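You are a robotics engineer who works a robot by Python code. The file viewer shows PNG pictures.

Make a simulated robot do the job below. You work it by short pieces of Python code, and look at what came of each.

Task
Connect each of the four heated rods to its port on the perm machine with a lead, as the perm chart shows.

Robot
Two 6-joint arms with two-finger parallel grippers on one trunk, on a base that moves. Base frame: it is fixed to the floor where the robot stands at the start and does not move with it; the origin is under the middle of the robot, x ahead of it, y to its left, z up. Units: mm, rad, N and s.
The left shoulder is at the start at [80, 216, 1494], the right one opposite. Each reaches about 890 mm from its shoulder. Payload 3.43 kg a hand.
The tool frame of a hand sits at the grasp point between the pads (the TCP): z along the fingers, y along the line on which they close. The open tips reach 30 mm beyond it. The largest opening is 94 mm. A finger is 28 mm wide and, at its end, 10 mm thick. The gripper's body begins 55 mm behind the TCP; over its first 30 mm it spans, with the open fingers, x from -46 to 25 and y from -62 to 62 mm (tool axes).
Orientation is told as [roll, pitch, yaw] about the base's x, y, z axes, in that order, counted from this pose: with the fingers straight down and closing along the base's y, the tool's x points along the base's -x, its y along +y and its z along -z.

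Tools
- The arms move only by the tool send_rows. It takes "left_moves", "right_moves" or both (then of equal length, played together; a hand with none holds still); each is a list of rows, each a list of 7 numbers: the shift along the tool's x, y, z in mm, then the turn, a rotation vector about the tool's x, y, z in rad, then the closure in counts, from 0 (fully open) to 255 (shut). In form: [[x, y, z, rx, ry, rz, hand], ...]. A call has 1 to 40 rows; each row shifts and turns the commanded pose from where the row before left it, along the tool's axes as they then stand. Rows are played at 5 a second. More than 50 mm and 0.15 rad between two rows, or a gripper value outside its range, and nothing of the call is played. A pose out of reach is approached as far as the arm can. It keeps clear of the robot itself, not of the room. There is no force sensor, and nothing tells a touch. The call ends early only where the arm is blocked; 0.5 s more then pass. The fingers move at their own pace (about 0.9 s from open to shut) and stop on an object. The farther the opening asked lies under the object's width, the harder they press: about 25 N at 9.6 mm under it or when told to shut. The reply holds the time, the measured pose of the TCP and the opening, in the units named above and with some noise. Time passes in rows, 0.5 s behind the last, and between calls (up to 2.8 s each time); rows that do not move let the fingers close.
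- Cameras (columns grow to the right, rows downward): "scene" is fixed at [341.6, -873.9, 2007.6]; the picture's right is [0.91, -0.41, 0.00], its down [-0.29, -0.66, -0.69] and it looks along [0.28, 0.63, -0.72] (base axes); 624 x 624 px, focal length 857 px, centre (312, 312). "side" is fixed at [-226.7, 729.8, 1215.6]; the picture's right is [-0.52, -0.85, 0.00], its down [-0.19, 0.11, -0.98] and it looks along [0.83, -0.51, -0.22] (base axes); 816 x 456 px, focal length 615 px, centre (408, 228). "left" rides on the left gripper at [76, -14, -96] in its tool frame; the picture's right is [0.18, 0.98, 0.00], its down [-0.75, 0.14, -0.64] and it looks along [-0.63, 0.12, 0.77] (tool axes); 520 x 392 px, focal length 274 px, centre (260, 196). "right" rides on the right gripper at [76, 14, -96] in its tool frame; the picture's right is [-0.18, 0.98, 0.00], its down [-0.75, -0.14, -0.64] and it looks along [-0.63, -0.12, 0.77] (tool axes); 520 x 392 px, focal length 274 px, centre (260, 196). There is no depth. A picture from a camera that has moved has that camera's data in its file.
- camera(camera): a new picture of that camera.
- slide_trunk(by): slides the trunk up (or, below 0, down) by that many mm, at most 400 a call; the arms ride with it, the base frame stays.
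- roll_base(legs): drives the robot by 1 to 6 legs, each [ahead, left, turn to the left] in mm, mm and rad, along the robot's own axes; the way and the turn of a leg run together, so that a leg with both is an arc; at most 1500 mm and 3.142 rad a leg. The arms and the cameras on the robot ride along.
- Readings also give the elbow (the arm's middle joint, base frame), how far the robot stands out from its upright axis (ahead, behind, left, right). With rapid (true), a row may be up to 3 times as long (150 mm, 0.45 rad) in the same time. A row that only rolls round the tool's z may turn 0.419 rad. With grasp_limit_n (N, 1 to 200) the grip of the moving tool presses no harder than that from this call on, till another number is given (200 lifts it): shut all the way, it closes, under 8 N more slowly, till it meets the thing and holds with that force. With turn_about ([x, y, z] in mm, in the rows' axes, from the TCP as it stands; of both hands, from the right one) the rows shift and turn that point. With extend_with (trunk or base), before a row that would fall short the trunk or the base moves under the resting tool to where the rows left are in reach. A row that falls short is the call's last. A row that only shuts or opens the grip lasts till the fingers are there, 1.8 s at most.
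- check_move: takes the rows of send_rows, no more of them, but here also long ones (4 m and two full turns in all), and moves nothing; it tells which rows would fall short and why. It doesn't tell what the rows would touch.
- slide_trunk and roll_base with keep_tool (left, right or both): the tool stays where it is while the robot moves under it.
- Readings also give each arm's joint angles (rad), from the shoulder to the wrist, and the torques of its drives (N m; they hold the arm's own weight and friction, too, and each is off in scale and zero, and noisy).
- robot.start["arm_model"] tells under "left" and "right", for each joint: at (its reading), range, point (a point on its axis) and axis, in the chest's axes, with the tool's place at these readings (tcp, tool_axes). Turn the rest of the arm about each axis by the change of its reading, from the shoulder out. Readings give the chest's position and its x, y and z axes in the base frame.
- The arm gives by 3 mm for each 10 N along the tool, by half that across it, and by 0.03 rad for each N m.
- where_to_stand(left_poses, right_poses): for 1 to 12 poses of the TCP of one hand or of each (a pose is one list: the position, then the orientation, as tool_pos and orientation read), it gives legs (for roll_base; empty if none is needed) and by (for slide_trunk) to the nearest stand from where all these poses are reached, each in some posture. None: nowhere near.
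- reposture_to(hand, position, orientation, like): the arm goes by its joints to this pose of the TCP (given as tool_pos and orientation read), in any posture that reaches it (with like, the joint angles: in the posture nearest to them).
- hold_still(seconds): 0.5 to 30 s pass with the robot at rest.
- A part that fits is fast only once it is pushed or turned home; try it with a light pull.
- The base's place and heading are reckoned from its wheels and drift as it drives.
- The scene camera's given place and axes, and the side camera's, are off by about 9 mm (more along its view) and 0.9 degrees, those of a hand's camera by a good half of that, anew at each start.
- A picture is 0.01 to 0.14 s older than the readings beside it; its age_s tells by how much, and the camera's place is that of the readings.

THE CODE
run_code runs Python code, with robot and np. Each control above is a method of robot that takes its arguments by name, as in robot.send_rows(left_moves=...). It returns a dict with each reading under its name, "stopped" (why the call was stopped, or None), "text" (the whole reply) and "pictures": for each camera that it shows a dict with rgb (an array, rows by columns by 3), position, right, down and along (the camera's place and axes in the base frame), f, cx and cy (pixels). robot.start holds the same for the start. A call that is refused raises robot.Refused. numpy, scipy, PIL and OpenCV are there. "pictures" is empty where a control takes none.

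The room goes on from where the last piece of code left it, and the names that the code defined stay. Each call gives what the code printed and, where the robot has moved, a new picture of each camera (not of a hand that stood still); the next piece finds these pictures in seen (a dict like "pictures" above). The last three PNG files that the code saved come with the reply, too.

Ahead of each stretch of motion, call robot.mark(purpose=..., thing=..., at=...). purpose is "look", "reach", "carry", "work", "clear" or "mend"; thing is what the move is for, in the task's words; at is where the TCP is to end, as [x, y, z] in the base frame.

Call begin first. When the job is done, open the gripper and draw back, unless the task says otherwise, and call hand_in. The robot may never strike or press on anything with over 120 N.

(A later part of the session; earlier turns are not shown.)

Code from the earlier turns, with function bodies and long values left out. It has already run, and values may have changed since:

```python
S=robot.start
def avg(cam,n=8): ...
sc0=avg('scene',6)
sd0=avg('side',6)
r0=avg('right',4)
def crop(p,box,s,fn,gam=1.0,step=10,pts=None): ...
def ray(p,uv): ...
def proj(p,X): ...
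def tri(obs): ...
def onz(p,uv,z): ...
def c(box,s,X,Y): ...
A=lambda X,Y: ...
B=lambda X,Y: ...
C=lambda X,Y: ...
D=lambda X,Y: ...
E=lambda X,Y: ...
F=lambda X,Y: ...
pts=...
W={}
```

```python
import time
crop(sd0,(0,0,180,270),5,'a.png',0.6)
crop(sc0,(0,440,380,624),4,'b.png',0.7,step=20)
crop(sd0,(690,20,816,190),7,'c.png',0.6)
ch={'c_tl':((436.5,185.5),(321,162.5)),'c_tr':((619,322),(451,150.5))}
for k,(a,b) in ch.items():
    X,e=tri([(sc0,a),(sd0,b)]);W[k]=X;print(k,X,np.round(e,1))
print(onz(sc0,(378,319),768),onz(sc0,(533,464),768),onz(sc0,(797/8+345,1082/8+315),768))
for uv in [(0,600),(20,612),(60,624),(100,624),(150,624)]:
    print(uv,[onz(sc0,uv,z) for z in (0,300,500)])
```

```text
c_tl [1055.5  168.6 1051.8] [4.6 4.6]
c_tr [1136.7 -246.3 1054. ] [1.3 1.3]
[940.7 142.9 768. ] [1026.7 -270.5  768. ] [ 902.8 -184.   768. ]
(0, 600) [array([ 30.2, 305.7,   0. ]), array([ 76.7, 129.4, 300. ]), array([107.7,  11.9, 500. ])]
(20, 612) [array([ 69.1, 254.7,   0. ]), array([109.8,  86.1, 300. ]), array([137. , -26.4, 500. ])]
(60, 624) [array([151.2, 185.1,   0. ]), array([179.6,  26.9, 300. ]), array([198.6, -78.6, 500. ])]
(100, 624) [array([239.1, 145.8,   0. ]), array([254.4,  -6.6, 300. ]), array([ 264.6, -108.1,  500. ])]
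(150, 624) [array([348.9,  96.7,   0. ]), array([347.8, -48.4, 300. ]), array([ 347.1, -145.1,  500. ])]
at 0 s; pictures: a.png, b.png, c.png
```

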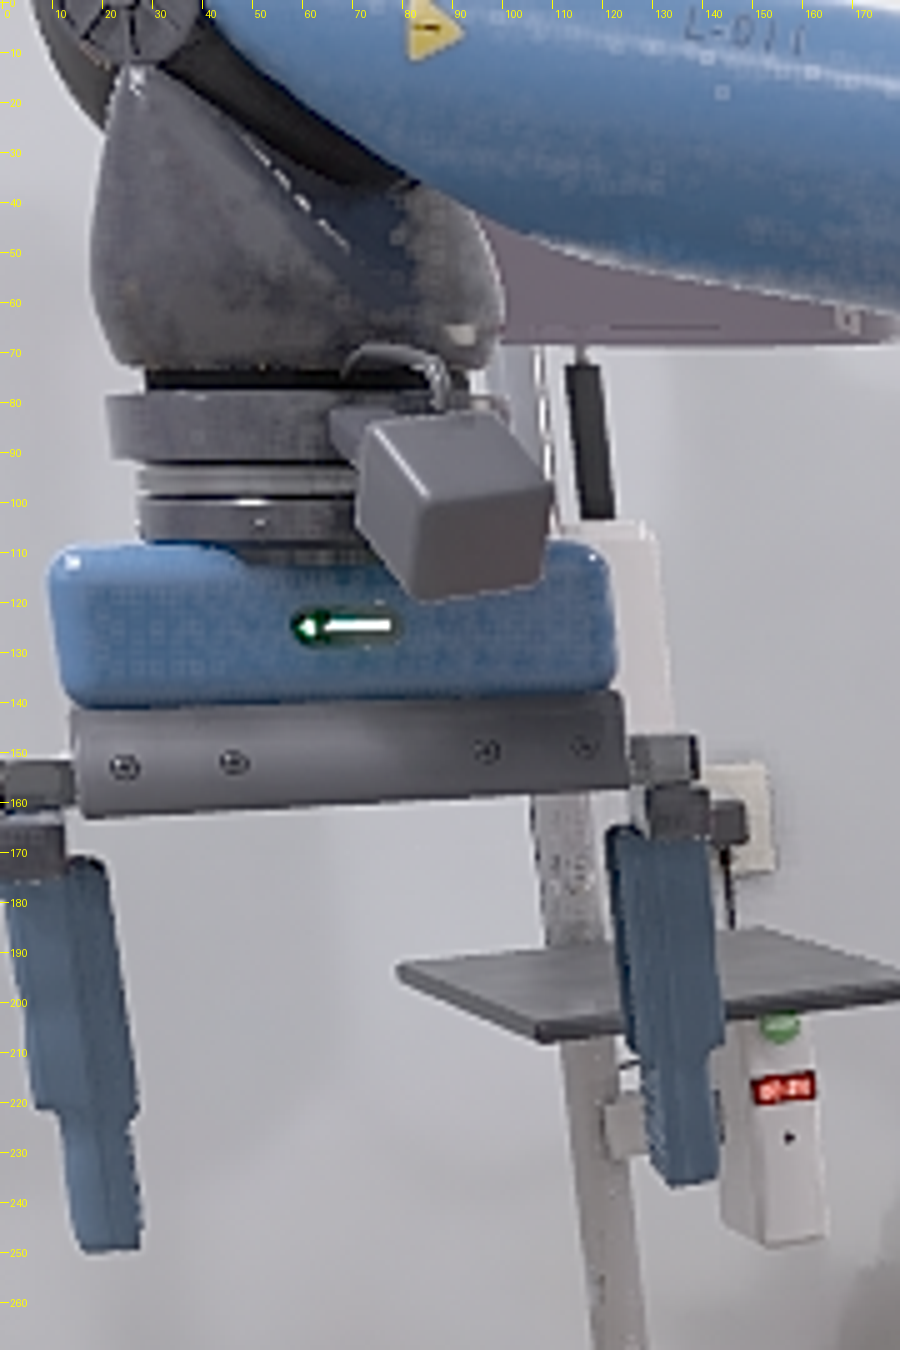

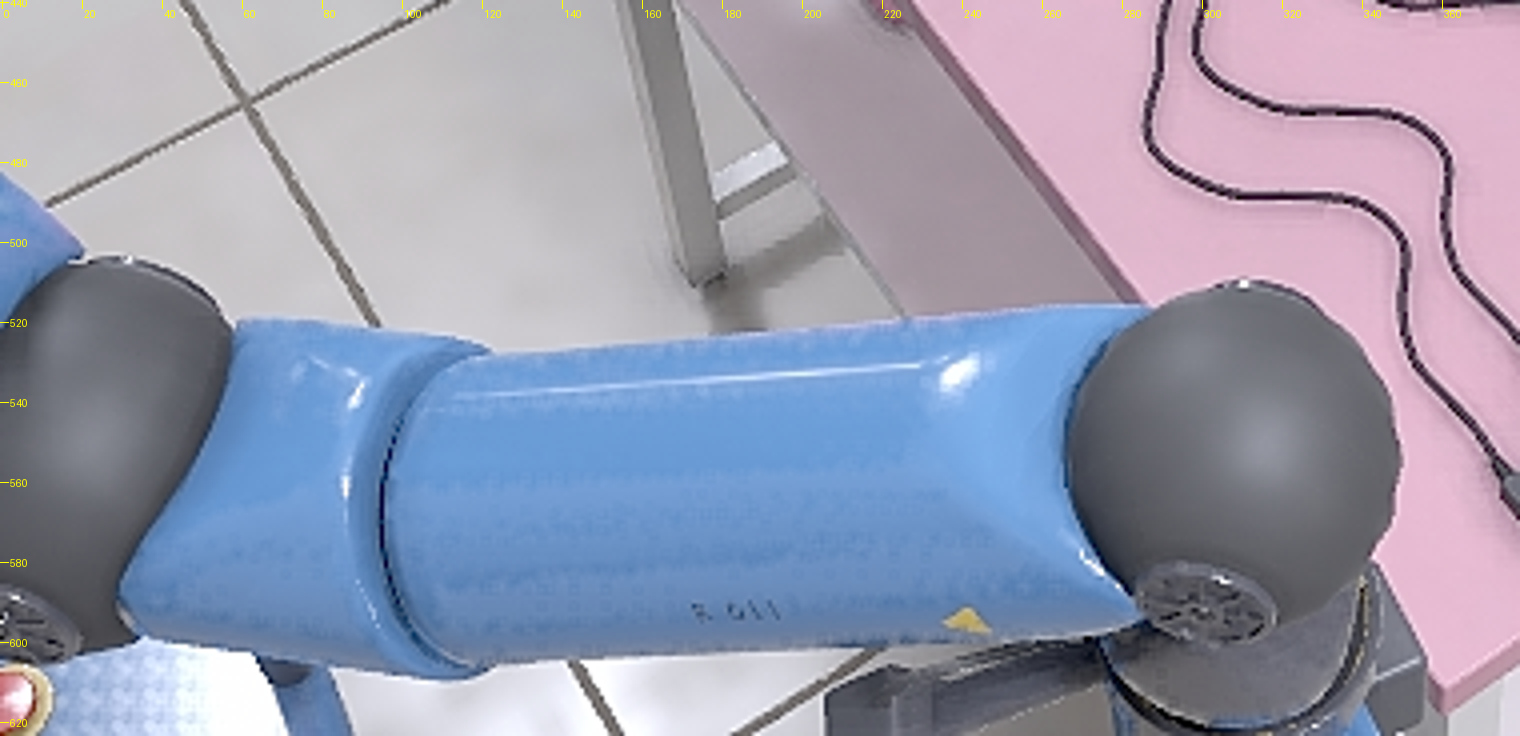

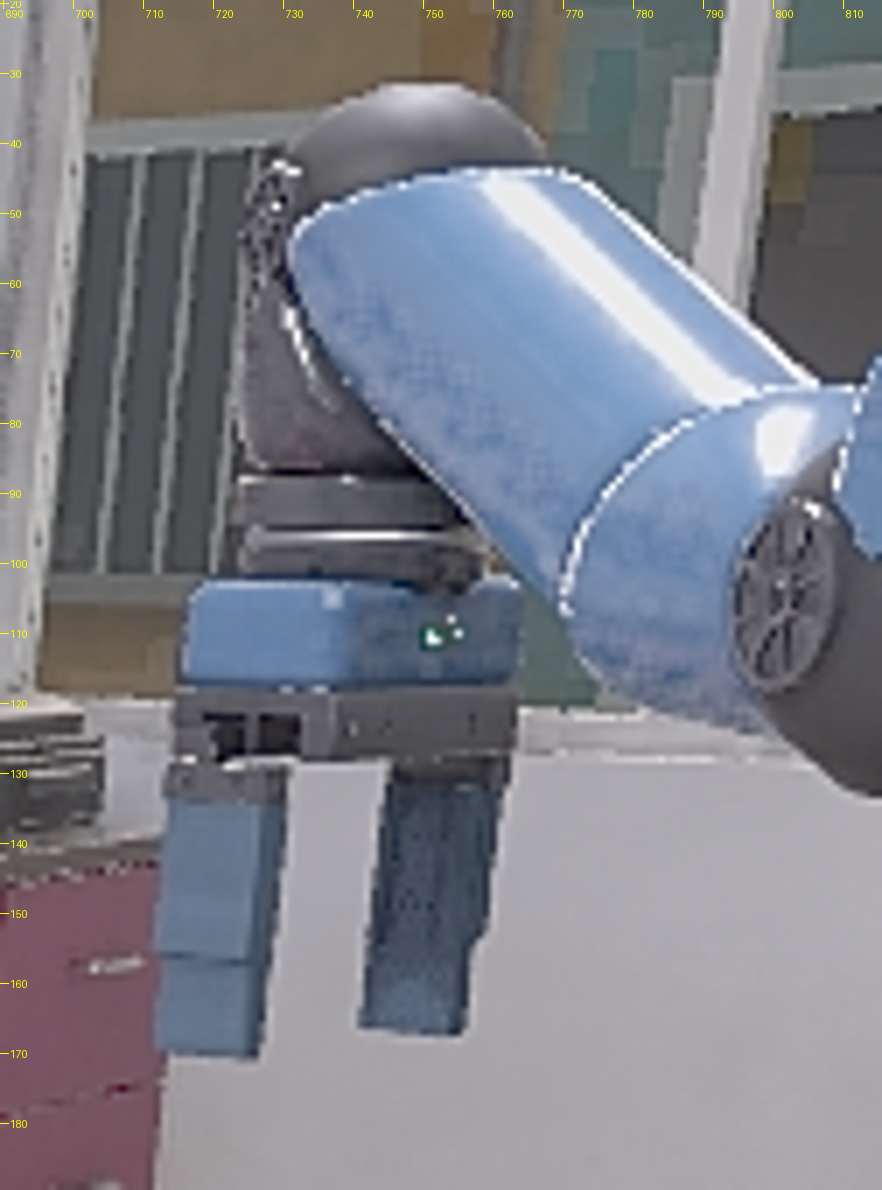

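```python
from scipy.spatial.transform import Rotation as Ro
from scipy.optimize import least_squares
AM=S['arm_model']
R0=np.diag([-1.,1,-1])
def o2R(o): return Ro.from_euler('xyz',o).as_matrix()@R0
def R2o(R): return Ro.from_matrix(R@R0.T).as_euler('xyz')
def Rz(a): return Ro.from_rotvec([0,0,a]).as_matrix()
def rv(v): return Ro.from_rotvec(v).as_matrix()
JI=[0,1,3,4,5,6]
def fk(h,q):
    m=AM[h];R=np.eye(3);t=np.zeros(3);P=[]
    for j in range(7):
        p=np.array(m['point'][j]);P.append(R@p+t)
        if j==2: continue
        a=np.array(m['axis'][j]);a=a/np.linalg.norm(a)
        Rj=rv(a*(q[j]-m['at'][j]))
        t=t+R@(p-Rj@p);R=R@Rj
    return R@np.array(m['tcp'])+t,R@np.array(m['tool_axes']).T,P
def ik(h,p,R,q0):
    rg=np.array(AM[h]['range'])[JI]
    def f(x):
        q=np.zeros(7);q[JI]=x
        a,b,_=fk(h,q)
        return np.r_[a-p,200*Ro.from_matrix(b@R.T).as_rotvec()]
    x0=np.clip(np.array(q0)[JI],rg[:,0]+1e-3,rg[:,1]-1e-3)
    s=least_squares(f,x0,bounds=(rg[:,0],rg[:,1]),xtol=1e-5,ftol=1e-6)
    q=np.zeros(7);q[JI]=s.x
    return q,np.linalg.norm(s.fun),np.min(np.minimum(s.x-rg[:,0],rg[:,1]-s.x))
def toolR(yaw,tilt):
    # fingers lean towards heading yaw by tilt; camera (+x) on the side opposite to the heading
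    return Rz(yaw)@rv([0,-tilt,0])@R0
TH=np.radians(30); TY=0.19
GP=np.array([4.,0,22])
def poses():
    L=[];Rr=[]
    for k in('LD','LC','LB','LA'):
        R=toolR(TY+np.pi/2,TH);L.append((k,W[k]-R@GP,R)); L.append((k+'pre',W[k]-R@GP-100*R[:,2],R))
    for k in('p1','p2','p3','p4'):
        R=toolR(0.145,TH);n=np.array([np.cos(.145),np.sin(.145),0]);L.append((k,W[k]-20*n-R@GP,R))
    for k in('RC','RD','RB','RA'):
        R=toolR(TY-np.pi/2,TH);Rr.append((k,W[k]-R@GP,R)); Rr.append((k+'pre',W[k]-R@GP-100*R[:,2],R))
    for k in('blue','yellow','pink','green'):
        R=toolR(TY-np.pi/2-RY,TH-np.pi/2);Rr.append((k,W[k]+[0,0,20]-R@GP,R))
    return L,Rr
def ev(bx,by,ba,cz,verbose=True):
    L,Rr=poses();Rb=Rz(ba);o=np.array([bx,by,cz]);out=[]
    for h,PP in(('left',L),('right',Rr)):
        for k,p,R in PP:
            best=None
            for q0 in (AM[h]['at'],[0,.7,0,1,1,-1.2,1],[0,.7,0,1,-1,-1.2,-1],[0,.7,0,1,1.5,-1.2,-2],[0,.7,0,1,-1.5,-1.2,2]):
                r=ik(h,Rb.T@(p-o),Rb.T@R,q0)
                if best is None or r[1]<best[1]-0.1: best=r
                if r[1]<0.3:break
            el=Rb@fk(h,best[0])[2][3]+o
            if verbose: print(h,k,np.round(best[0][JI],2).tolist(),'err %.1f mar %.2f'%best[1:],el)
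RY=np.radians(20)
print(toolR(TY-np.pi/2-RY,TH-np.pi/2))
ev(200,10,0.19,1250)
```

```text
[[ 0.1  1.   0.1]
 [ 0.5 -0.2  0.9]
 [ 0.9  0.  -0.5]]
left LD [-0.08, 0.53, 1.22, -0.53, -1.76, 1.55] err 0.0 mar 0.25 [450.3 260.5 955.5]
left LDpre [-0.17, 0.59, 1.38, -0.57, -2.0, 1.5] err 0.0 mar 0.00 [470.4 241.1 970.2]
left LC [-0.02, 0.35, 1.5, -0.54, -1.82, 1.44] err 0.0 mar 0.18 [393.5 263.5 922.1]
left LCpre [-0.13, 0.4, 1.68, -0.61, -2.01, 1.4] err 14.8 mar 0.00 [411.5 247.5 930.3]
left LB [-0.06, 0.18, 1.74, -0.56, -1.9, 1.44] err 0.0 mar 0.10 [338.1 249.8 900.3]
left LBpre [-0.19, 0.2, 1.93, -0.64, -2.01, 1.41] err 32.5 mar 0.00 [347.  237.1 902.8]
left LA [-0.13, 0.06, 1.89, -0.57, -1.96, 1.48] err 0.0 mar 0.04 [296.9 240.3 890.8]
left LApre [-0.27, 0.06, 2.09, -0.65, -2.01, 1.46] err 45.1 mar 0.00 [296.9 232.1 890.8]
left p1 [0.16, 0.41, 1.55, 0.1, -1.44, -0.19] err 0.0 mar 0.57 [405.2 297.4 932.6]
left p2 [0.03, 0.39, 1.58, 0.04, -1.45, -0.07] err 0.0 mar 0.56 [404.  274.  928.3]
left p3 [-0.1, 0.38, 1.59, -0.03, -1.45, 0.05] err 0.0 mar 0.56 [407.2 252.1 928.2]
left p4 [-0.23, 0.4, 1.55, -0.09, -1.44, 0.17] err 0.0 mar 0.56 [414.3 230.  931.8]
right RC [0.19, 0.48, 1.31, -0.52, -1.66, 1.3] err 0.0 mar 0.35 [ 517.9 -186.7  945. ]
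right RCpre [0.09, 0.51, 1.53, -0.56, -1.93, 1.25] err 0.0 mar 0.08 [ 527.8 -166.5  952.4]
right RD [0.14, 0.37, 1.47, -0.53, -1.73, 1.31] err 0.0 mar 0.27 [ 485.9 -178.6  926.5]
right RDpre [0.04, 0.43, 1.66, -0.58, -2.0, 1.26] err 0.0 mar 0.01 [ 501.5 -158.7  936.2]
right RB [0.21, 0.15, 1.78, -0.52, -1.78, 1.21] err 0.0 mar 0.23 [ 410.2 -188.7  897.5]
right RBpre [0.08, 0.19, 1.99, -0.6, -2.01, 1.16] err 11.1 mar 0.00 [ 424.3 -175.6  901.6]
right RA [0.29, 0.07, 1.88, -0.51, -1.76, 1.13] err 0.0 mar 0.25 [ 380.4 -193.1  891.2]
right RApre [0.16, 0.11, 2.11, -0.59, -2.01, 1.09] err 9.2 mar 0.00 [ 395.4 -184.3  894. ]
right blue [0.12, 0.58, 1.2, 1.01, -1.48, 1.86] err 0.0 mar 0.53 [ 547.7 -170.4  967.2]
right yellow [0.23, 0.62, 1.12, 1.03, -1.56, 1.78] err 0.0 mar 0.45 [ 559.6 -196.2  976.9]
right pink [0.33, 0.69, 1.0, 1.05, -1.62, 1.68] err 0.0 mar 0.39 [ 575.6 -224.1  994.4]
right green [0.43, 0.8, 0.8, 1.05, -1.66, 1.55] err 0.0 mar 0.35 [ 596.3 -254.9 1024.1]
at 0 s; pictures: none, as the robot has not moved
```

```python
def score(bx,by,ba,cz):
    L,Rr=poses();Rb=Rz(ba);o=np.array([bx,by,cz]);res=[]
    for h,PP,keys in(('left',L,('LA','LApre','LBpre','LD','p4','p1')),('right',Rr,('RBpre','RApre','RC','green','blue'))):
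        for k,p,R in PP:
            if k not in keys: continue
            q0=[0,.5,0,1.3,-.5,-1.7,1.4] if k[0] in 'LR' else ([0,.4,0,1.5,0,-1.4,0] if h=='left' else [.3,.7,0,1,1,-1.5,1.7])
            q,e,m=ik(h,Rb.T@(p-o),Rb.T@R,q0)
            res.append('%s %.2f/%.2f%s'%(k,q[3],q[5],'' if e<1 else '!%d'%e))
    return res
for bx,by,ba,cz in [(200,10,.19,1300),(200,10,.19,1350),(200,10,.19,1400),(170,0,.19,1300),(170,0,.19,1330),(200,-40,.19,1350),(200,-40,.19,1400),(200,-80,.19,1350),(200,0,0,1350),(180,-50,0.1,1350)]:
    print(bx,by,ba,cz,score(bx,by,ba,cz))
```

```text
200 10 0.19 1300 ['LD 1.06/-1.62', 'LBpre 1.81/-2.01!8', 'LA 1.76/-1.83', 'LApre 1.97/-2.01!21', 'p1 1.43/-1.30', 'p4 1.44/-1.30', 'RC 1.15/-1.53', 'RBpre 1.89/-1.94', 'RApre 2.00/-1.93', 'blue 1.04/-1.40', 'green 0.52/-1.55']
200 10 0.19 1350 ['LD 0.83/-1.46', 'LBpre 1.69/-1.92', 'LA 1.61/-1.70', 'LApre 1.83/-1.99', 'p1 1.29/-1.15', 'p4 1.29/-1.15', 'RC 0.95/-1.37', 'RBpre 1.77/-1.81', 'RApre 1.89/-1.79', 'blue 0.83/-1.30', 'green 0.22/-1.39!11']
200 10 0.19 1400 ['LD 0.35/-1.19', 'LBpre 1.55/-1.79', 'LA 1.43/-1.56', 'LApre 1.69/-1.86', 'p1 1.10/-0.98', 'p4 1.11/-0.98', 'RC 0.63/-1.18', 'RBpre 1.64/-1.68', 'RApre 1.75/-1.66', 'blue 0.39/-1.17', 'green 0.22/-1.29!30']
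170 0 0.19 1300 ['LD 0.84/-1.54', 'LBpre 1.69/-2.01', 'LA 1.66/-1.81', 'LApre 1.86/-2.01!15', 'p1 1.28/-1.24', 'p4 1.30/-1.25', 'RC 0.97/-1.47', 'RBpre 1.78/-1.92', 'RApre 1.90/-1.92', 'blue 0.81/-1.33', 'green 0.22/-1.41!11']
170 0 0.19 1330 ['LD 0.66/-1.42', 'LBpre 1.62/-1.94', 'LA 1.57/-1.73', 'LApre 1.78/-2.01', 'p1 1.19/-1.15', 'p4 1.21/-1.16', 'RC 0.83/-1.37', 'RBpre 1.71/-1.85', 'RApre 1.84/-1.84', 'blue 0.64/-1.27', 'green 0.22/-1.35!21']
200 -40 0.19 1350 ['LD 0.76/-1.39', 'LBpre 1.68/-1.86', 'LA 1.59/-1.63', 'LApre 1.83/-1.92', 'p1 1.19/-1.13', 'p4 1.29/-1.14', 'RC 0.94/-1.42', 'RBpre 1.75/-1.87', 'RApre 1.87/-1.86', 'blue 0.77/-1.22', 'green 0.22/-1.34!5']
200 -40 0.19 1400 ['LD 0.22/-1.08!3', 'LBpre 1.54/-1.73', 'LA 1.41/-1.49', 'LApre 1.69/-1.79', 'p1 0.99/-0.95', 'p4 1.11/-0.97', 'RC 0.61/-1.21', 'RBpre 1.61/-1.73', 'RApre 1.74/-1.72', 'blue 0.22/-1.06!1', 'green 0.22/-1.24!24']
200 -80 0.19 1350 ['LD 0.67/-1.32', 'LBpre 1.65/-1.81', 'LA 1.56/-1.57', 'LApre 1.81/-1.87', 'p1 1.09/-1.10', 'p4 1.27/-1.13', 'RC 0.90/-1.44', 'RBpre 1.71/-1.91', 'RApre 1.84/-1.91', 'blue 0.70/-1.14', 'green 0.22/-1.30!2']
200 0 0 1350 ['LD 1.08/-1.52', 'LBpre 1.83/-1.92', 'LA 1.73/-1.67', 'LApre 1.96/-1.98', 'p1 1.42/-1.20', 'p4 1.48/-1.20', 'RC 0.60/-1.27', 'RBpre 1.62/-1.81', 'RApre 1.75/-1.80', 'blue 0.22/-1.12!3', 'green 0.22/-1.28!31']
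180 -50 0.1 1350 ['LD 0.74/-1.37', 'LBpre 1.67/-1.84', 'LA 1.58/-1.61', 'LApre 1.83/-1.91', 'p1 1.16/-1.12', 'p4 1.29/-1.14', 'RC 0.57/-1.29', 'RBpre 1.59/-1.84', 'RApre 1.74/-1.85', 'blue 0.22/-1.06!6', 'green 0.22/-1.24!27']
at 0 s; pictures: none, as the robot has not moved
```

```python
robot.mark(purpose="reach",thing="the leads on the table (stand square to the table)",at=[802,-439,1088])
r=robot.roll_base(legs=[[211,-50,0.19]])
print(r['text'])
```

```text
time: 2.8
left_tool_pos: [543.0, 744.8, 1099.2]
left_orientation: [-0.001, 0.001, 0.189]
left_grip_width: 94.0
left_joint angles: [0.883, 0.869, 0.0, 0.869, 0.0, -1.738, -0.883]
left_joint torques: [-0.09, 22.66, 2.07, 8.72, -0.08, -0.01, -0.01]
left_elbow: [392.2, 465.4, 1290.0]
right_tool_pos: [797.0, -438.4, 1088.4]
right_orientation: [-0.001, 0.0, 0.189]
right_grip_width: 94.1
right_joint angles: [0.618, 0.511, 0.0, 1.489, 0.0, -2.0, -0.618]
right_joint torques: [0.79, 11.65, 0.46, 8.21, 0.28, -0.12, 0.05]
right_elbow: [519.3, -311.5, 1194.6]
trunk travel left (down, up): [-825.0, 15.0]
robot x, y, heading: [209.3, -29.5, 0.193]
stands out: [552.0, 400.0, 757.0, 575.0]
chest position: [209.5, -28.3, 1494.4]
chest axes: [[0.9818, 0.1898, 0.0007], [-0.1898, 0.9818, -0.0001], [-0.0007, 0.0, 1.0]]
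at 3 s; pictures: scene, right, left, side
```

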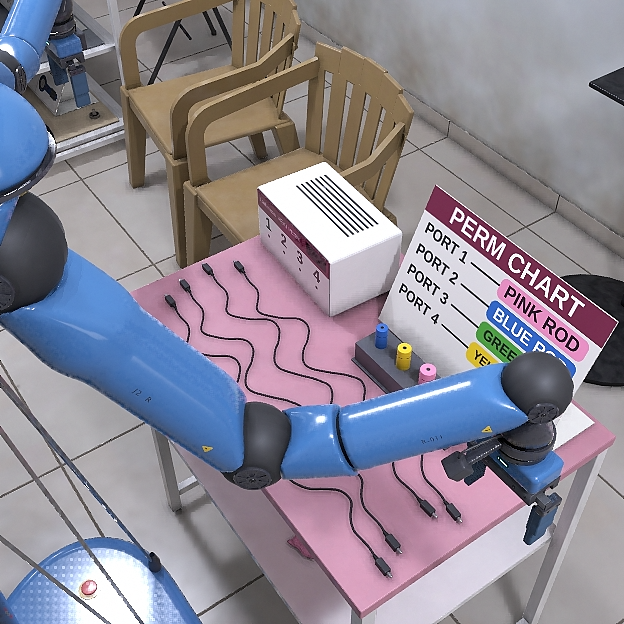

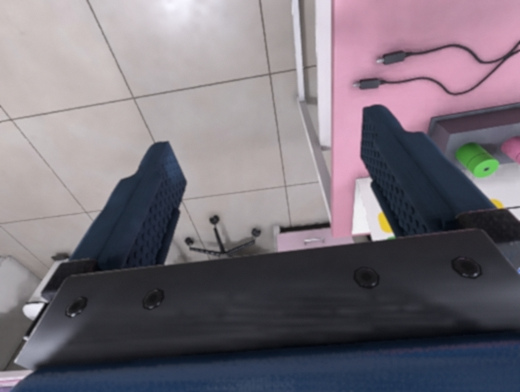

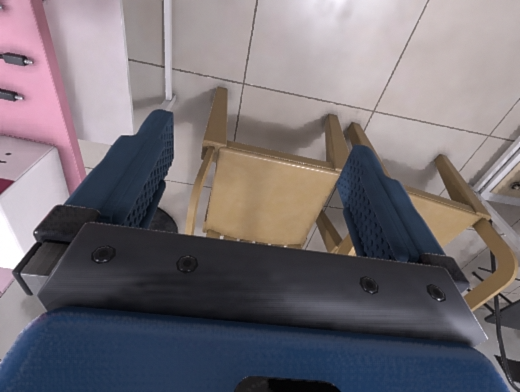

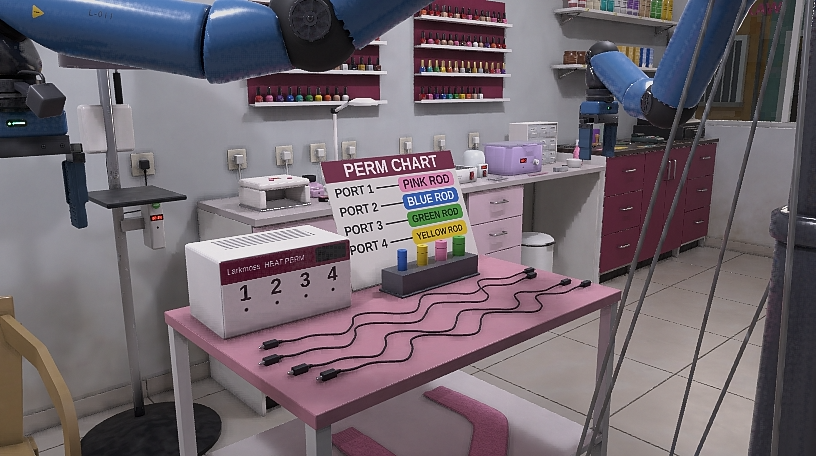

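```python
V={}
def snap(name,cam,n=8):
    P=[robot.camera(camera=cam)['pictures'][cam] for i in range(n)]
    q=dict(P[-1]);q['rgb']=np.mean([np.asarray(p['rgb'],float) for p in P],0)
    for k in('position','right','down','along'): q[k]=np.mean([p[k] for p in P],0)
    q['sd']=np.std([p['position'] for p in P],0);q['cam']=cam
    M=np.array([q['right'],q['down'],q['along']]).T;u,_,vt=np.linalg.svd(M);M=u@vt
    q['right'],q['down'],q['along']=M.T
    V[name]=q;return q
q=snap('r1','right');print(q['position'],np.round(q['sd'],2).tolist());q=snap('l1','left');print(q['position'],np.round(q['sd'],2).tolist())
print(robot.camera(camera='left').keys())
for h in('left','right'):
    for rr,pp in((S,S['pictures'][h]),(r,seen[h])):
        R=o2R(rr[h+'_orientation']);print(h,np.round(R.T@(pp['position']-np.array(rr[h+'_tool_pos'])),2).tolist(),np.round(R.T@np.array([pp['right'],pp['down'],pp['along']]).T,4).T.tolist())
crop(V['r1'],(340,20,520,220),6,'a.png',0.8)
crop(V['l1'],(0,20,120,220),6,'b.png',0.8)
```

```text
[ 720.  -439.1 1186.9] [0.0, 0.0, 0.0]
[ 470.9  714.2 1195.4] [0.0, 0.0, 0.0]
dict_keys(['stopped', 'text', 'taken', 'pictures'])
left [75.3, -14.9, -96.52] [[0.1838, 0.983, 0.001], [-0.7532, 0.1414, -0.6426], [-0.6318, 0.1174, 0.7662]]
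left [76.66, -16.61, -96.11] [[0.1878, 0.9823, -0.0006], [-0.7531, 0.1436, -0.6421], [-0.6306, 0.121, 0.7666]]
right [76.8, 13.5, -97.51] [[-0.1837, 0.983, 0.0002], [-0.7538, -0.1406, -0.6419], [-0.6309, -0.1181, 0.7668]]
right [75.76, 13.68, -98.51] [[-0.1833, 0.9831, -0.0006], [-0.7544, -0.1411, -0.6411], [-0.6303, -0.1171, 0.7675]]
at 3 s; pictures: a.png, b.png
```

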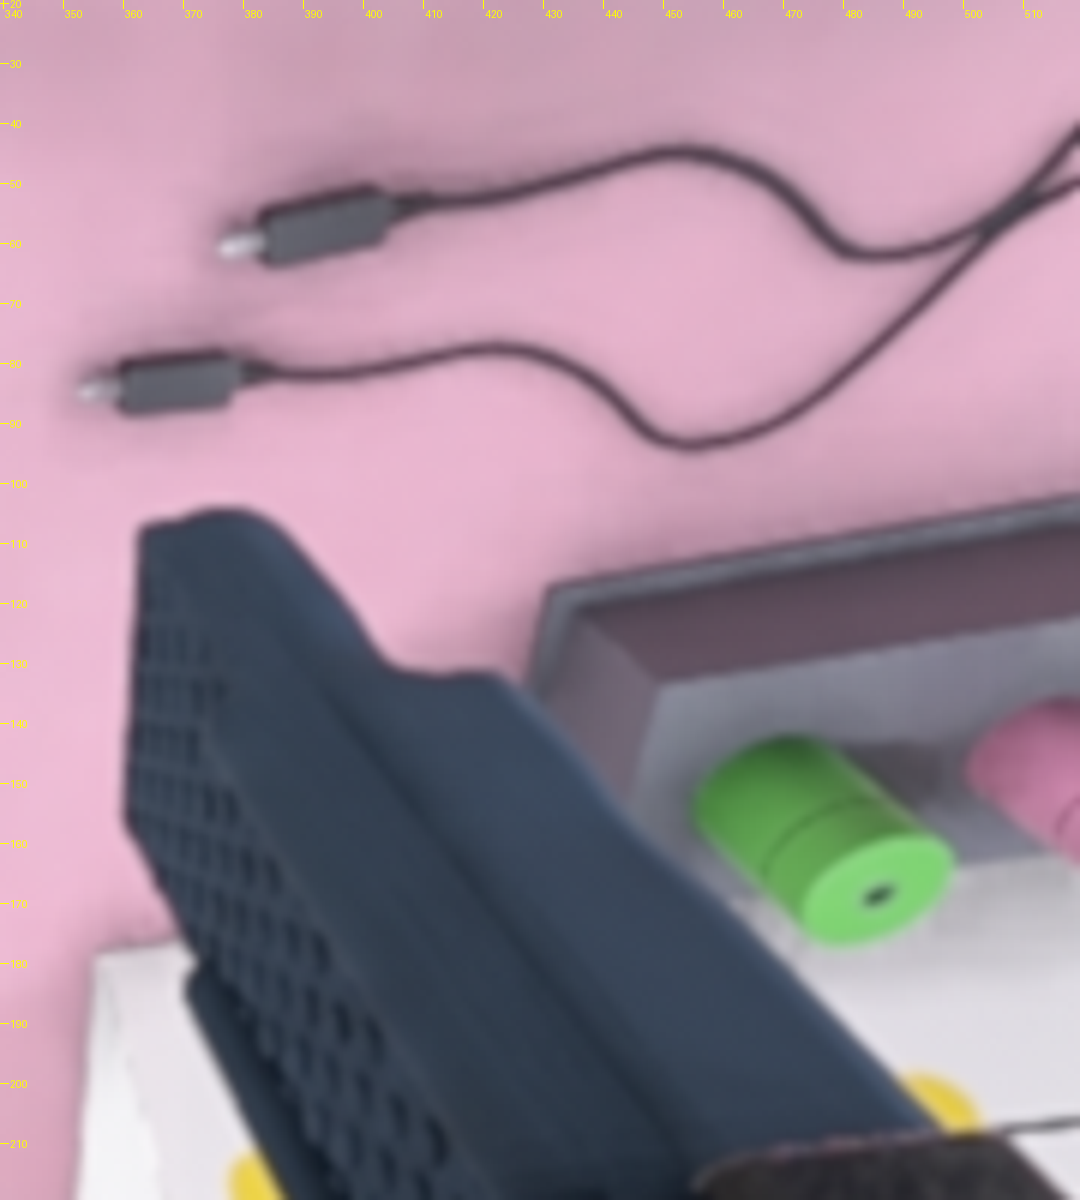

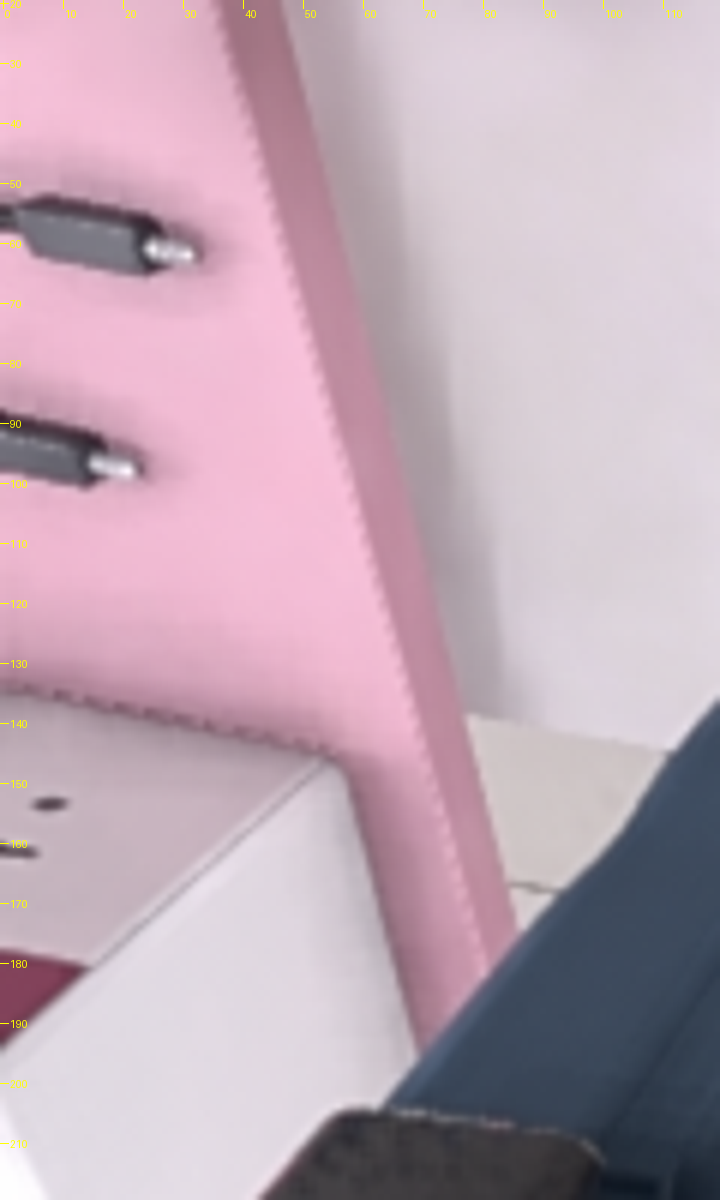

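```python
print(seen['right']['position'],V['r1']['position'],seen['left']['position'],V['l1']['position'])
robot.mark(purpose="reach",thing="the leads on the table (trunk to working height)",at=[797,-438,938])
r=robot.slide_trunk(by=-150)
print(r['text'])
q=snap('r2','right');print(q['position'],np.round(q['sd'],2).tolist());q=snap('l2','left');print(q['position'],np.round(q['sd'],2).tolist())
for h,nm in(('left','l2'),('right','r2')):
    pp=V[nm];R=o2R(r[h+'_orientation']);print(h,np.round(R.T@(pp['position']-np.array(r[h+'_tool_pos'])),2).tolist(),np.round(R.T@np.array([pp['right'],pp['down'],pp['along']]).T,4).T.tolist())
crop(V['r2'],(340,0,520,220),6,'a.png',0.8)
```

```text
[ 720.  -439.1 1186.9] [ 720.  -439.1 1186.9] [ 470.9  714.2 1195.4] [ 470.9  714.2 1195.4]
time: 5.2
left_tool_pos: [543.7, 743.8, 949.3]
left_orientation: [-0.001, 0.001, 0.189]
left_grip_width: 94.0
left_joint angles: [0.883, 0.869, 0.0, 0.866, 0.0, -1.735, -0.883]
left_joint torques: [0.05, 22.46, 2.13, 8.09, -0.07, 0.08, 0.03]
left_elbow: [390.8, 463.4, 1137.0]
right_tool_pos: [797.6, -437.0, 940.0]
right_orientation: [-0.001, 0.0, 0.189]
right_grip_width: 94.1
right_joint angles: [0.618, 0.51, 0.0, 1.487, 0.0, -1.997, -0.618]
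right_joint torques: [0.43, 11.76, 0.08, 7.67, 0.25, 0.02, 0.02]
right_elbow: [520.0, -311.0, 1048.4]
trunk travel left (down, up): [-675.0, 165.0]
robot x, y, heading: [209.5, -29.5, 0.193]
stands out: [553.0, 400.0, 757.0, 575.0]
chest position: [209.3, -28.4, 1345.4]
chest axes: [[0.9818, 0.1897, 0.0001], [-0.1897, 0.9818, 0.0], [-0.0001, 0.0, 1.0]]
[ 720.8 -438.2 1036.6] [0.0, 0.0, 0.0]
[ 472.6  714.9 1045.2] [0.0, 0.0, 0.0]
left [75.36, -15.12, -95.81] [[0.1862, 0.9825, -0.0009], [-0.7525, 0.142, -0.6431], [-0.6318, 0.1205, 0.7657]]
right [75.66, 13.15, -96.61] [[-0.1823, 0.9832, 0.0004], [-0.7532, -0.1394, -0.6428], [-0.632, -0.1175, 0.766]]
at 5 s; pictures: scene, right, left, side, a.png
```

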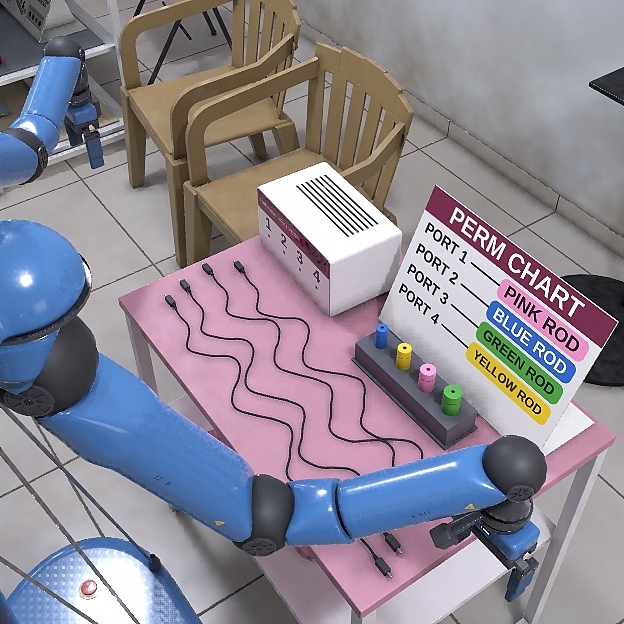

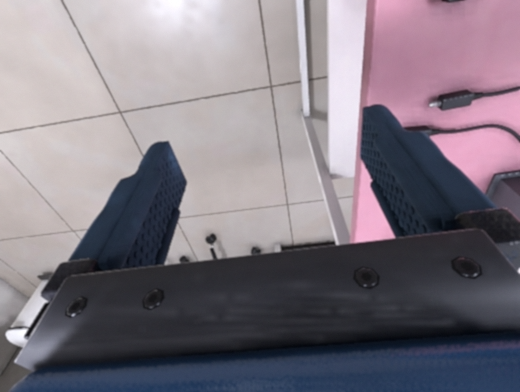

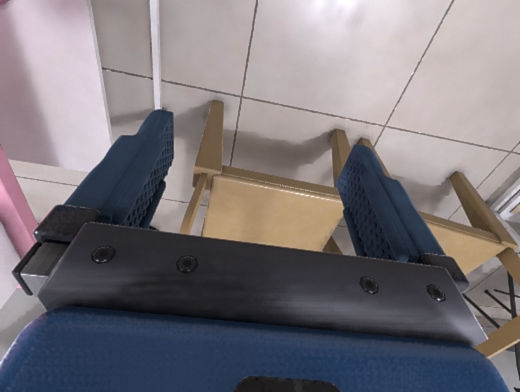

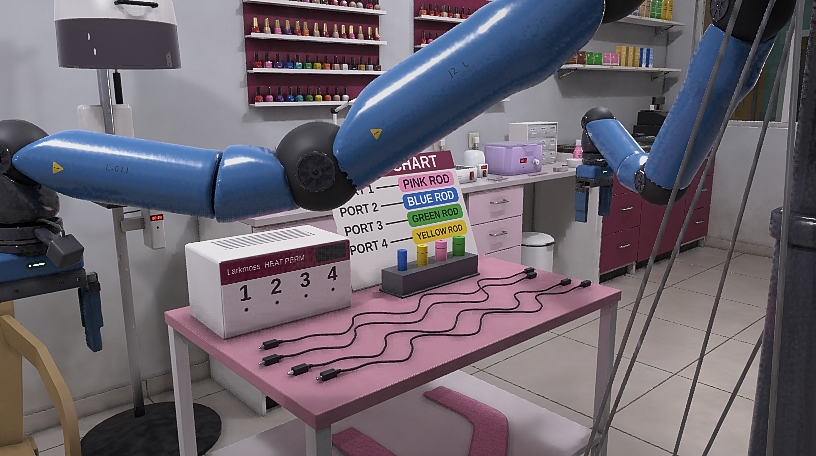

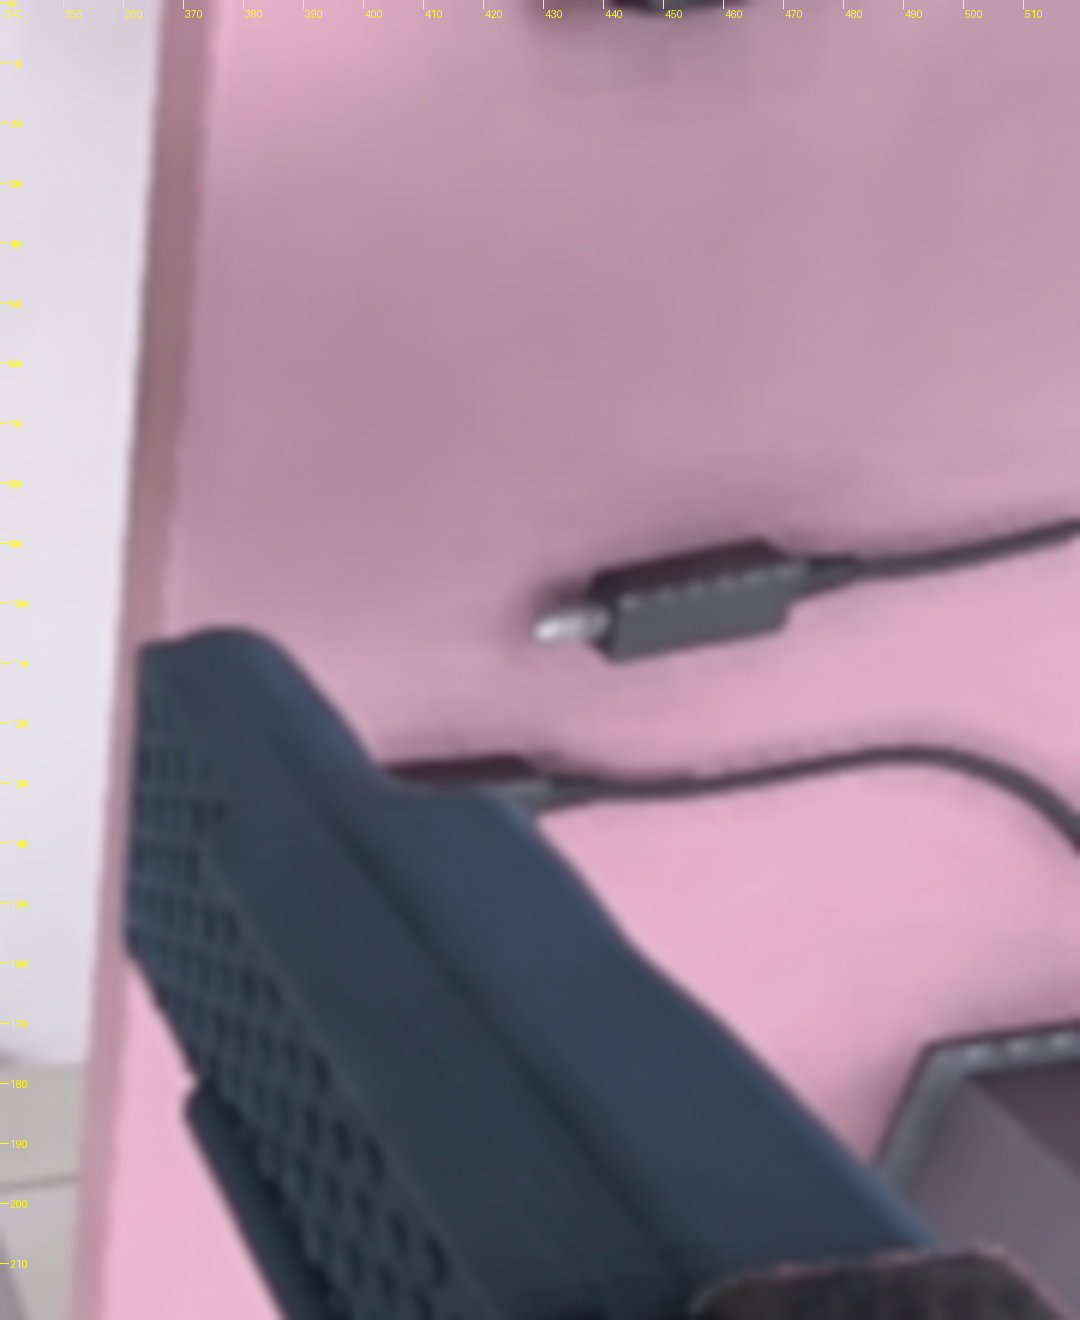

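```python
from scipy.spatial.transform import Slerp
from scipy.interpolate import PchipInterpolator, CubicSpline
CM={'left':np.array([76,-14.5,-96.]),'right':np.array([76,14.,-96.5])}
def _cr(sg):
    M=np.array([[sg*0.184,0.983,0],[-0.7535,sg*0.141,-0.642],[-0.631,sg*0.118,0.7665]]).T
    u,_,vt=np.linalg.svd(M);return u@vt
CR={'left':_cr(1),'right':_cr(-1)}
def camM(p): return np.array([p['right'],p['down'],p['along']]).T
def camof(h,p,R):
    M=R@CR[h];return dict(position=p+R@CM[h],right=M[:,0],down=M[:,1],along=M[:,2],f=273.5,cx=260.,cy=196.)
def meas(h,r): return np.array(r[h+'_tool_pos'],float),o2R(r[h+'_orientation'])
CMD={h:list(meas(h,r))+[0] for h in('left','right')}
for h in CMD: CMD[h][1]=toolR(0.190,0)
def cnt(w): return int(round(np.clip(255*(1-w/94),0,255)))
def mkrows(h,wps,v=45.,w=0.135,ease=True,start=None,nmin=1):
    """wps: list of (pos,R,grip counts or None); smooth path through them"""
    p0,Rs,g0=start or CMD[h]
    Ps=[np.array(p0,float)];RR=[Rs];G=[g0]
    for p,R,g in wps:
        Ps.append(np.array(p,float));RR.append(R);G.append(G[-1] if g is None else g)
    T=[0]
    for i in range(1,len(Ps)):
        T.append(T[-1]+max(np.linalg.norm(Ps[i]-Ps[i-1])/v,Ro.from_matrix(RR[i-1].T@RR[i]).magnitude()/w,0.05))
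    T=np.array(T);fp=PchipInterpolator(T,np.array(Ps)) if len(T)>2 else (lambda t:Ps[0]+(Ps[1]-Ps[0])*t/T[1])
    fr=Slerp(T,Ro.from_matrix(np.array(RR)))
    n=max(nmin,int(np.ceil(T[-1]))+(1 if ease and T[-1]>2 else 0))
    while True:
        wt=np.ones(n)
        if ease and n>=4: wt[0]=wt[-1]=0.5
        ts=np.minimum(np.cumsum(wt)/wt.sum()*T[-1],T[-1])
        rows=[];pp,Rp=Ps[0],RR[0];ok=True;path=[]
        for t in ts:
            p=fp(t);R=fr(t).as_matrix()
            d=Rp.T@(p-pp);a=Ro.from_matrix(Rp.T@R).as_rotvec()
            if np.linalg.norm(d)>49 or np.linalg.norm(a)>0.147: ok=False
            rows.append([*map(float,d),*map(float,a),int(round(np.interp(t,T,G)))]);pp,Rp=p,R;path.append((p,R))
        if ok: return rows,[Ps[-1],RR[-1],G[-1]],path
        n+=1
LOG=[]
def show(r,hs=('left','right')):
    for h in hs:
        p,R=meas(h,r);dp=p-CMD[h][0];dr=Ro.from_matrix(R@CMD[h][1].T).as_rotvec()
        print(h,'pos',p,'err',dp,'rot mrad',dr*1000,'w',r[h+'_grip_width'],'q',r[h+'_joint angles'],'tq',r[h+'_joint torques'])
    print('stopped',r['stopped'],'t',r['time'],'chest',r['chest position'])
def send(h,rows,end,**kw):
    global r
    r=robot.send_rows(**{h+'_moves':rows},**kw);CMD[h]=end;LOG.append((h,end,{k:v for k,v in r.items() if k!='pictures'}));show(r,(h,))
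    if r['stopped']: print(r['text'])
    return r
def go(h,wps,v=45.,w=0.135,nmin=1,**kw):
    rows,end,_=mkrows(h,wps,v,w,nmin=nmin);return send(h,rows,end,**kw)
def view(name,h,n=8):
    q=snap(name,h,n);q['tool']=meas(h,r);q['cmd']=(CMD[h][0].copy(),CMD[h][1].copy());q['w']=r[h+'_grip_width'];return q
V['r2']['tool']=meas('right',r);V['l2']['tool']=meas('left',r)
W1=(np.array([650,440,925.]),toolR(np.radians(32),np.radians(12)),cnt(60))
cc=camof('left',*W1[:2])
for k in('p1','p2','p3','p4','LA','LB','LC','LD'): print(k,proj(cc,W[k]))
Rg=toolR(TY+np.pi/2,TH);W2=(W['LD']-Rg@GP-100*Rg[:,2]+[-20,-4,0],Rg,cnt(34));print(W2[0])
cc=camof('left',*W2[:2])
for k in('p1','p2','p3','p4','LA','LB','LC','LD'): print(k,proj(cc,W[k]))
rows,end,_=mkrows('left',[W1,W2]);print(len(rows));print(robot.check_move(left_moves=rows)['text'])
```

```text
p1 [137.5 178.8]
p2 [ 70.7 152.4]
p3 [-11.6 120.5]
p4 [-115.3   80. ]
LA [ 252.9 -159.5]
LB [246.8 -30.1]
LC [226.6  62.5]
LD [168.2  96.3]
[737.5 343.7 883.4]
p1 [114.5 114.5]
p2 [78.6 38.3]
p3 [ -15.  -154.5]
p4 [ -713.7 -1602.9]
LA [436.5 118.3]
LB [369.  124.4]
LC [296.1 122.1]
LD [235.4  84.4]
21
every row is in reach
at 5 s; pictures: scene, side
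```

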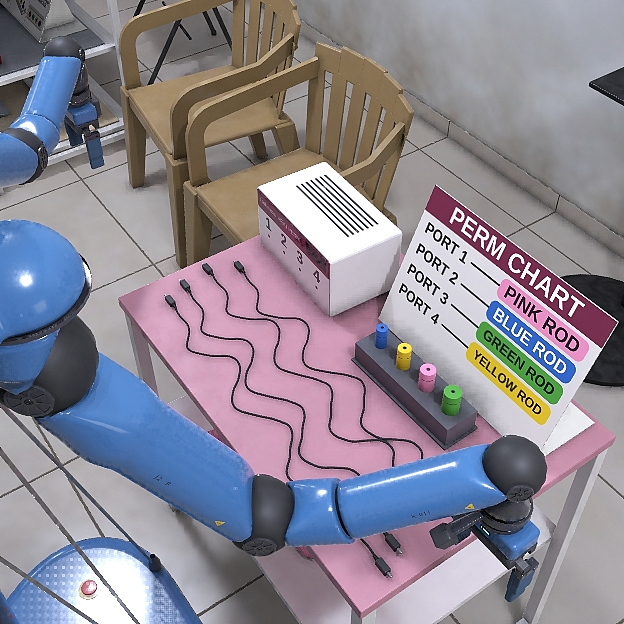

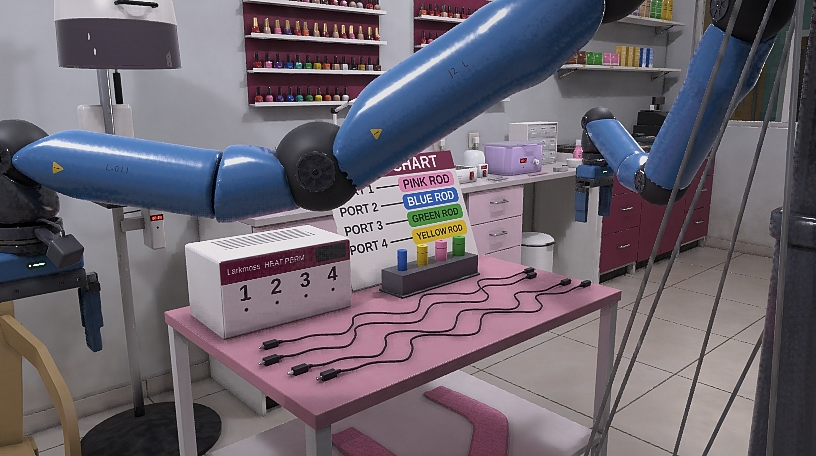

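```python
W1=(np.array([650,410,925.]),toolR(np.radians(32),np.radians(12)),cnt(34))
robot.mark(purpose="reach",thing="left plug of the farthest lead",at=[750,393,797])
go('left',[W1]);q=view('l3','left')
crop(q,(0,0,520,260),3,'a.png',0.8,step=20,pts=[proj(q,W[k])-0.5 for k in('p1','p2','p3','p4','LA','LB','LC','LD')])
```

```text
left pos [649.5 409.1 924.9] err [-0.5 -0.9 -0.1] rot mrad [ 5.7 -1.8  0.3] w 33.6 q [0.284, 0.222, 0.0, 1.871, -0.023, -1.881, 0.073] tq [0.58, 13.63, 2.16, 7.79, -0.05, 0.1, -0.07]
stopped None t 7.5 chest [209.6, -28.4, 1345.3]
at 7 s; pictures: scene, left, side, a.png
```

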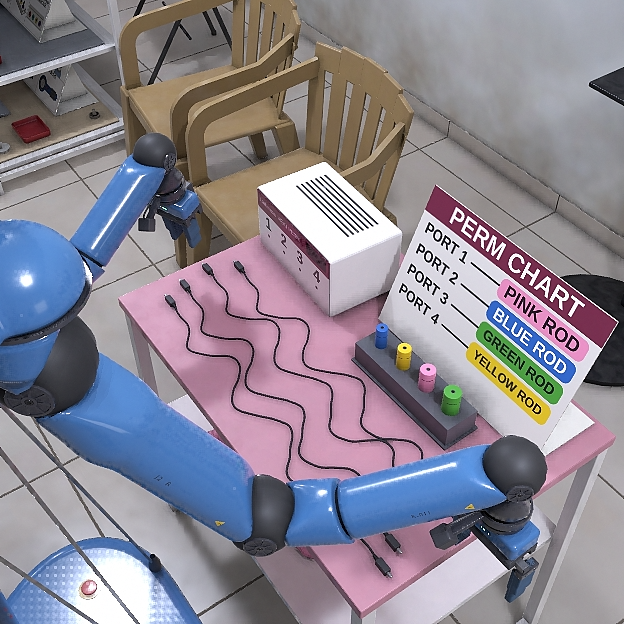

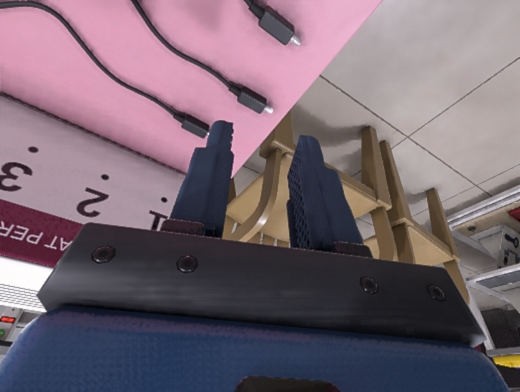

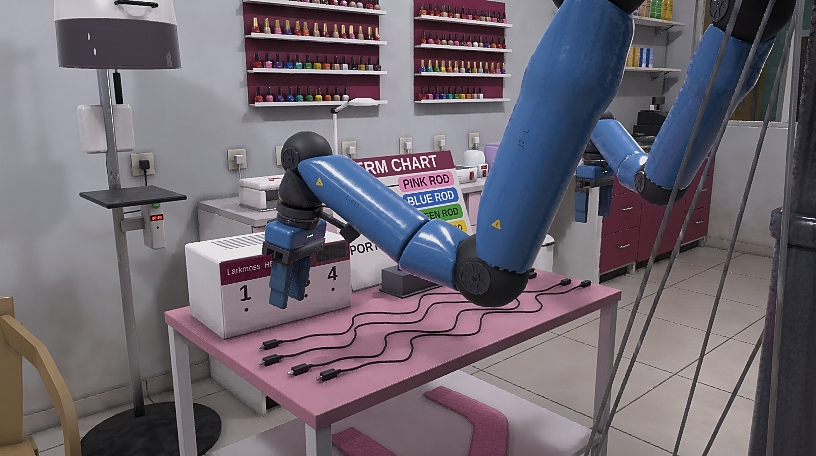

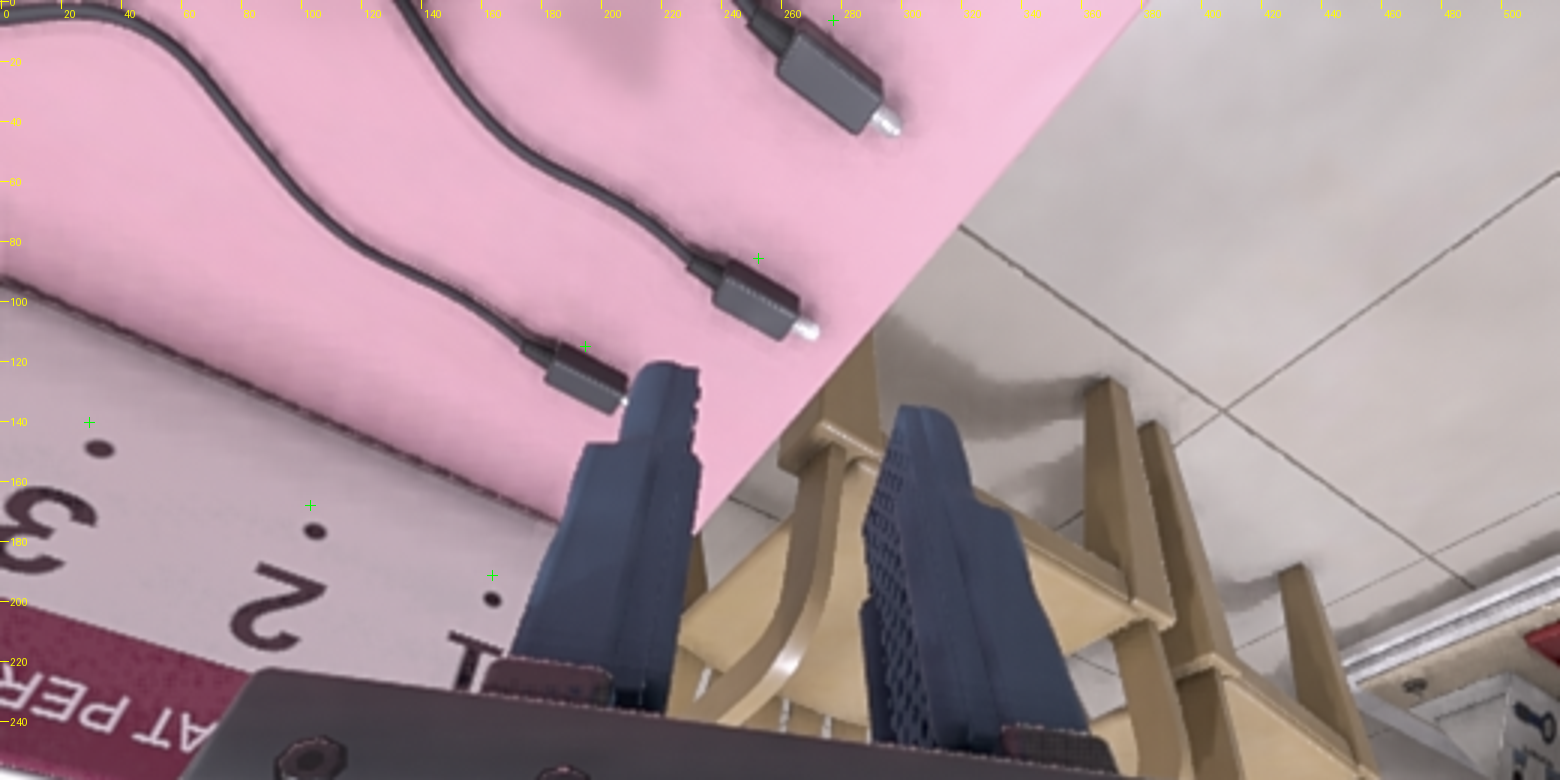

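```python
W2=(W['LD']-Rg@GP-100*Rg[:,2]+[-10,-2,4],Rg,cnt(30))
go('left',[W2]);q=view('l4','left')
crop(q,(0,0,520,260),3,'a.png',0.8,step=20,pts=[proj(q,W[k])-0.5 for k in('p1','p2','LA','LB','LC','LD')])
```

```text
left pos [748.3 346.  888. ] err [0.8 0.3 0.6] rot mrad [3.3 0.6 2.2] w 30.3 q [-0.103, 0.489, 0.0, 1.271, -0.538, -1.784, 1.564] tq [-0.48, 18.88, 1.97, 8.26, -0.79, -0.04, -0.04]
stopped None t 10.4 chest [209.8, -28.5, 1345.3]
at 10 s; pictures: scene, left, side, a.png
```

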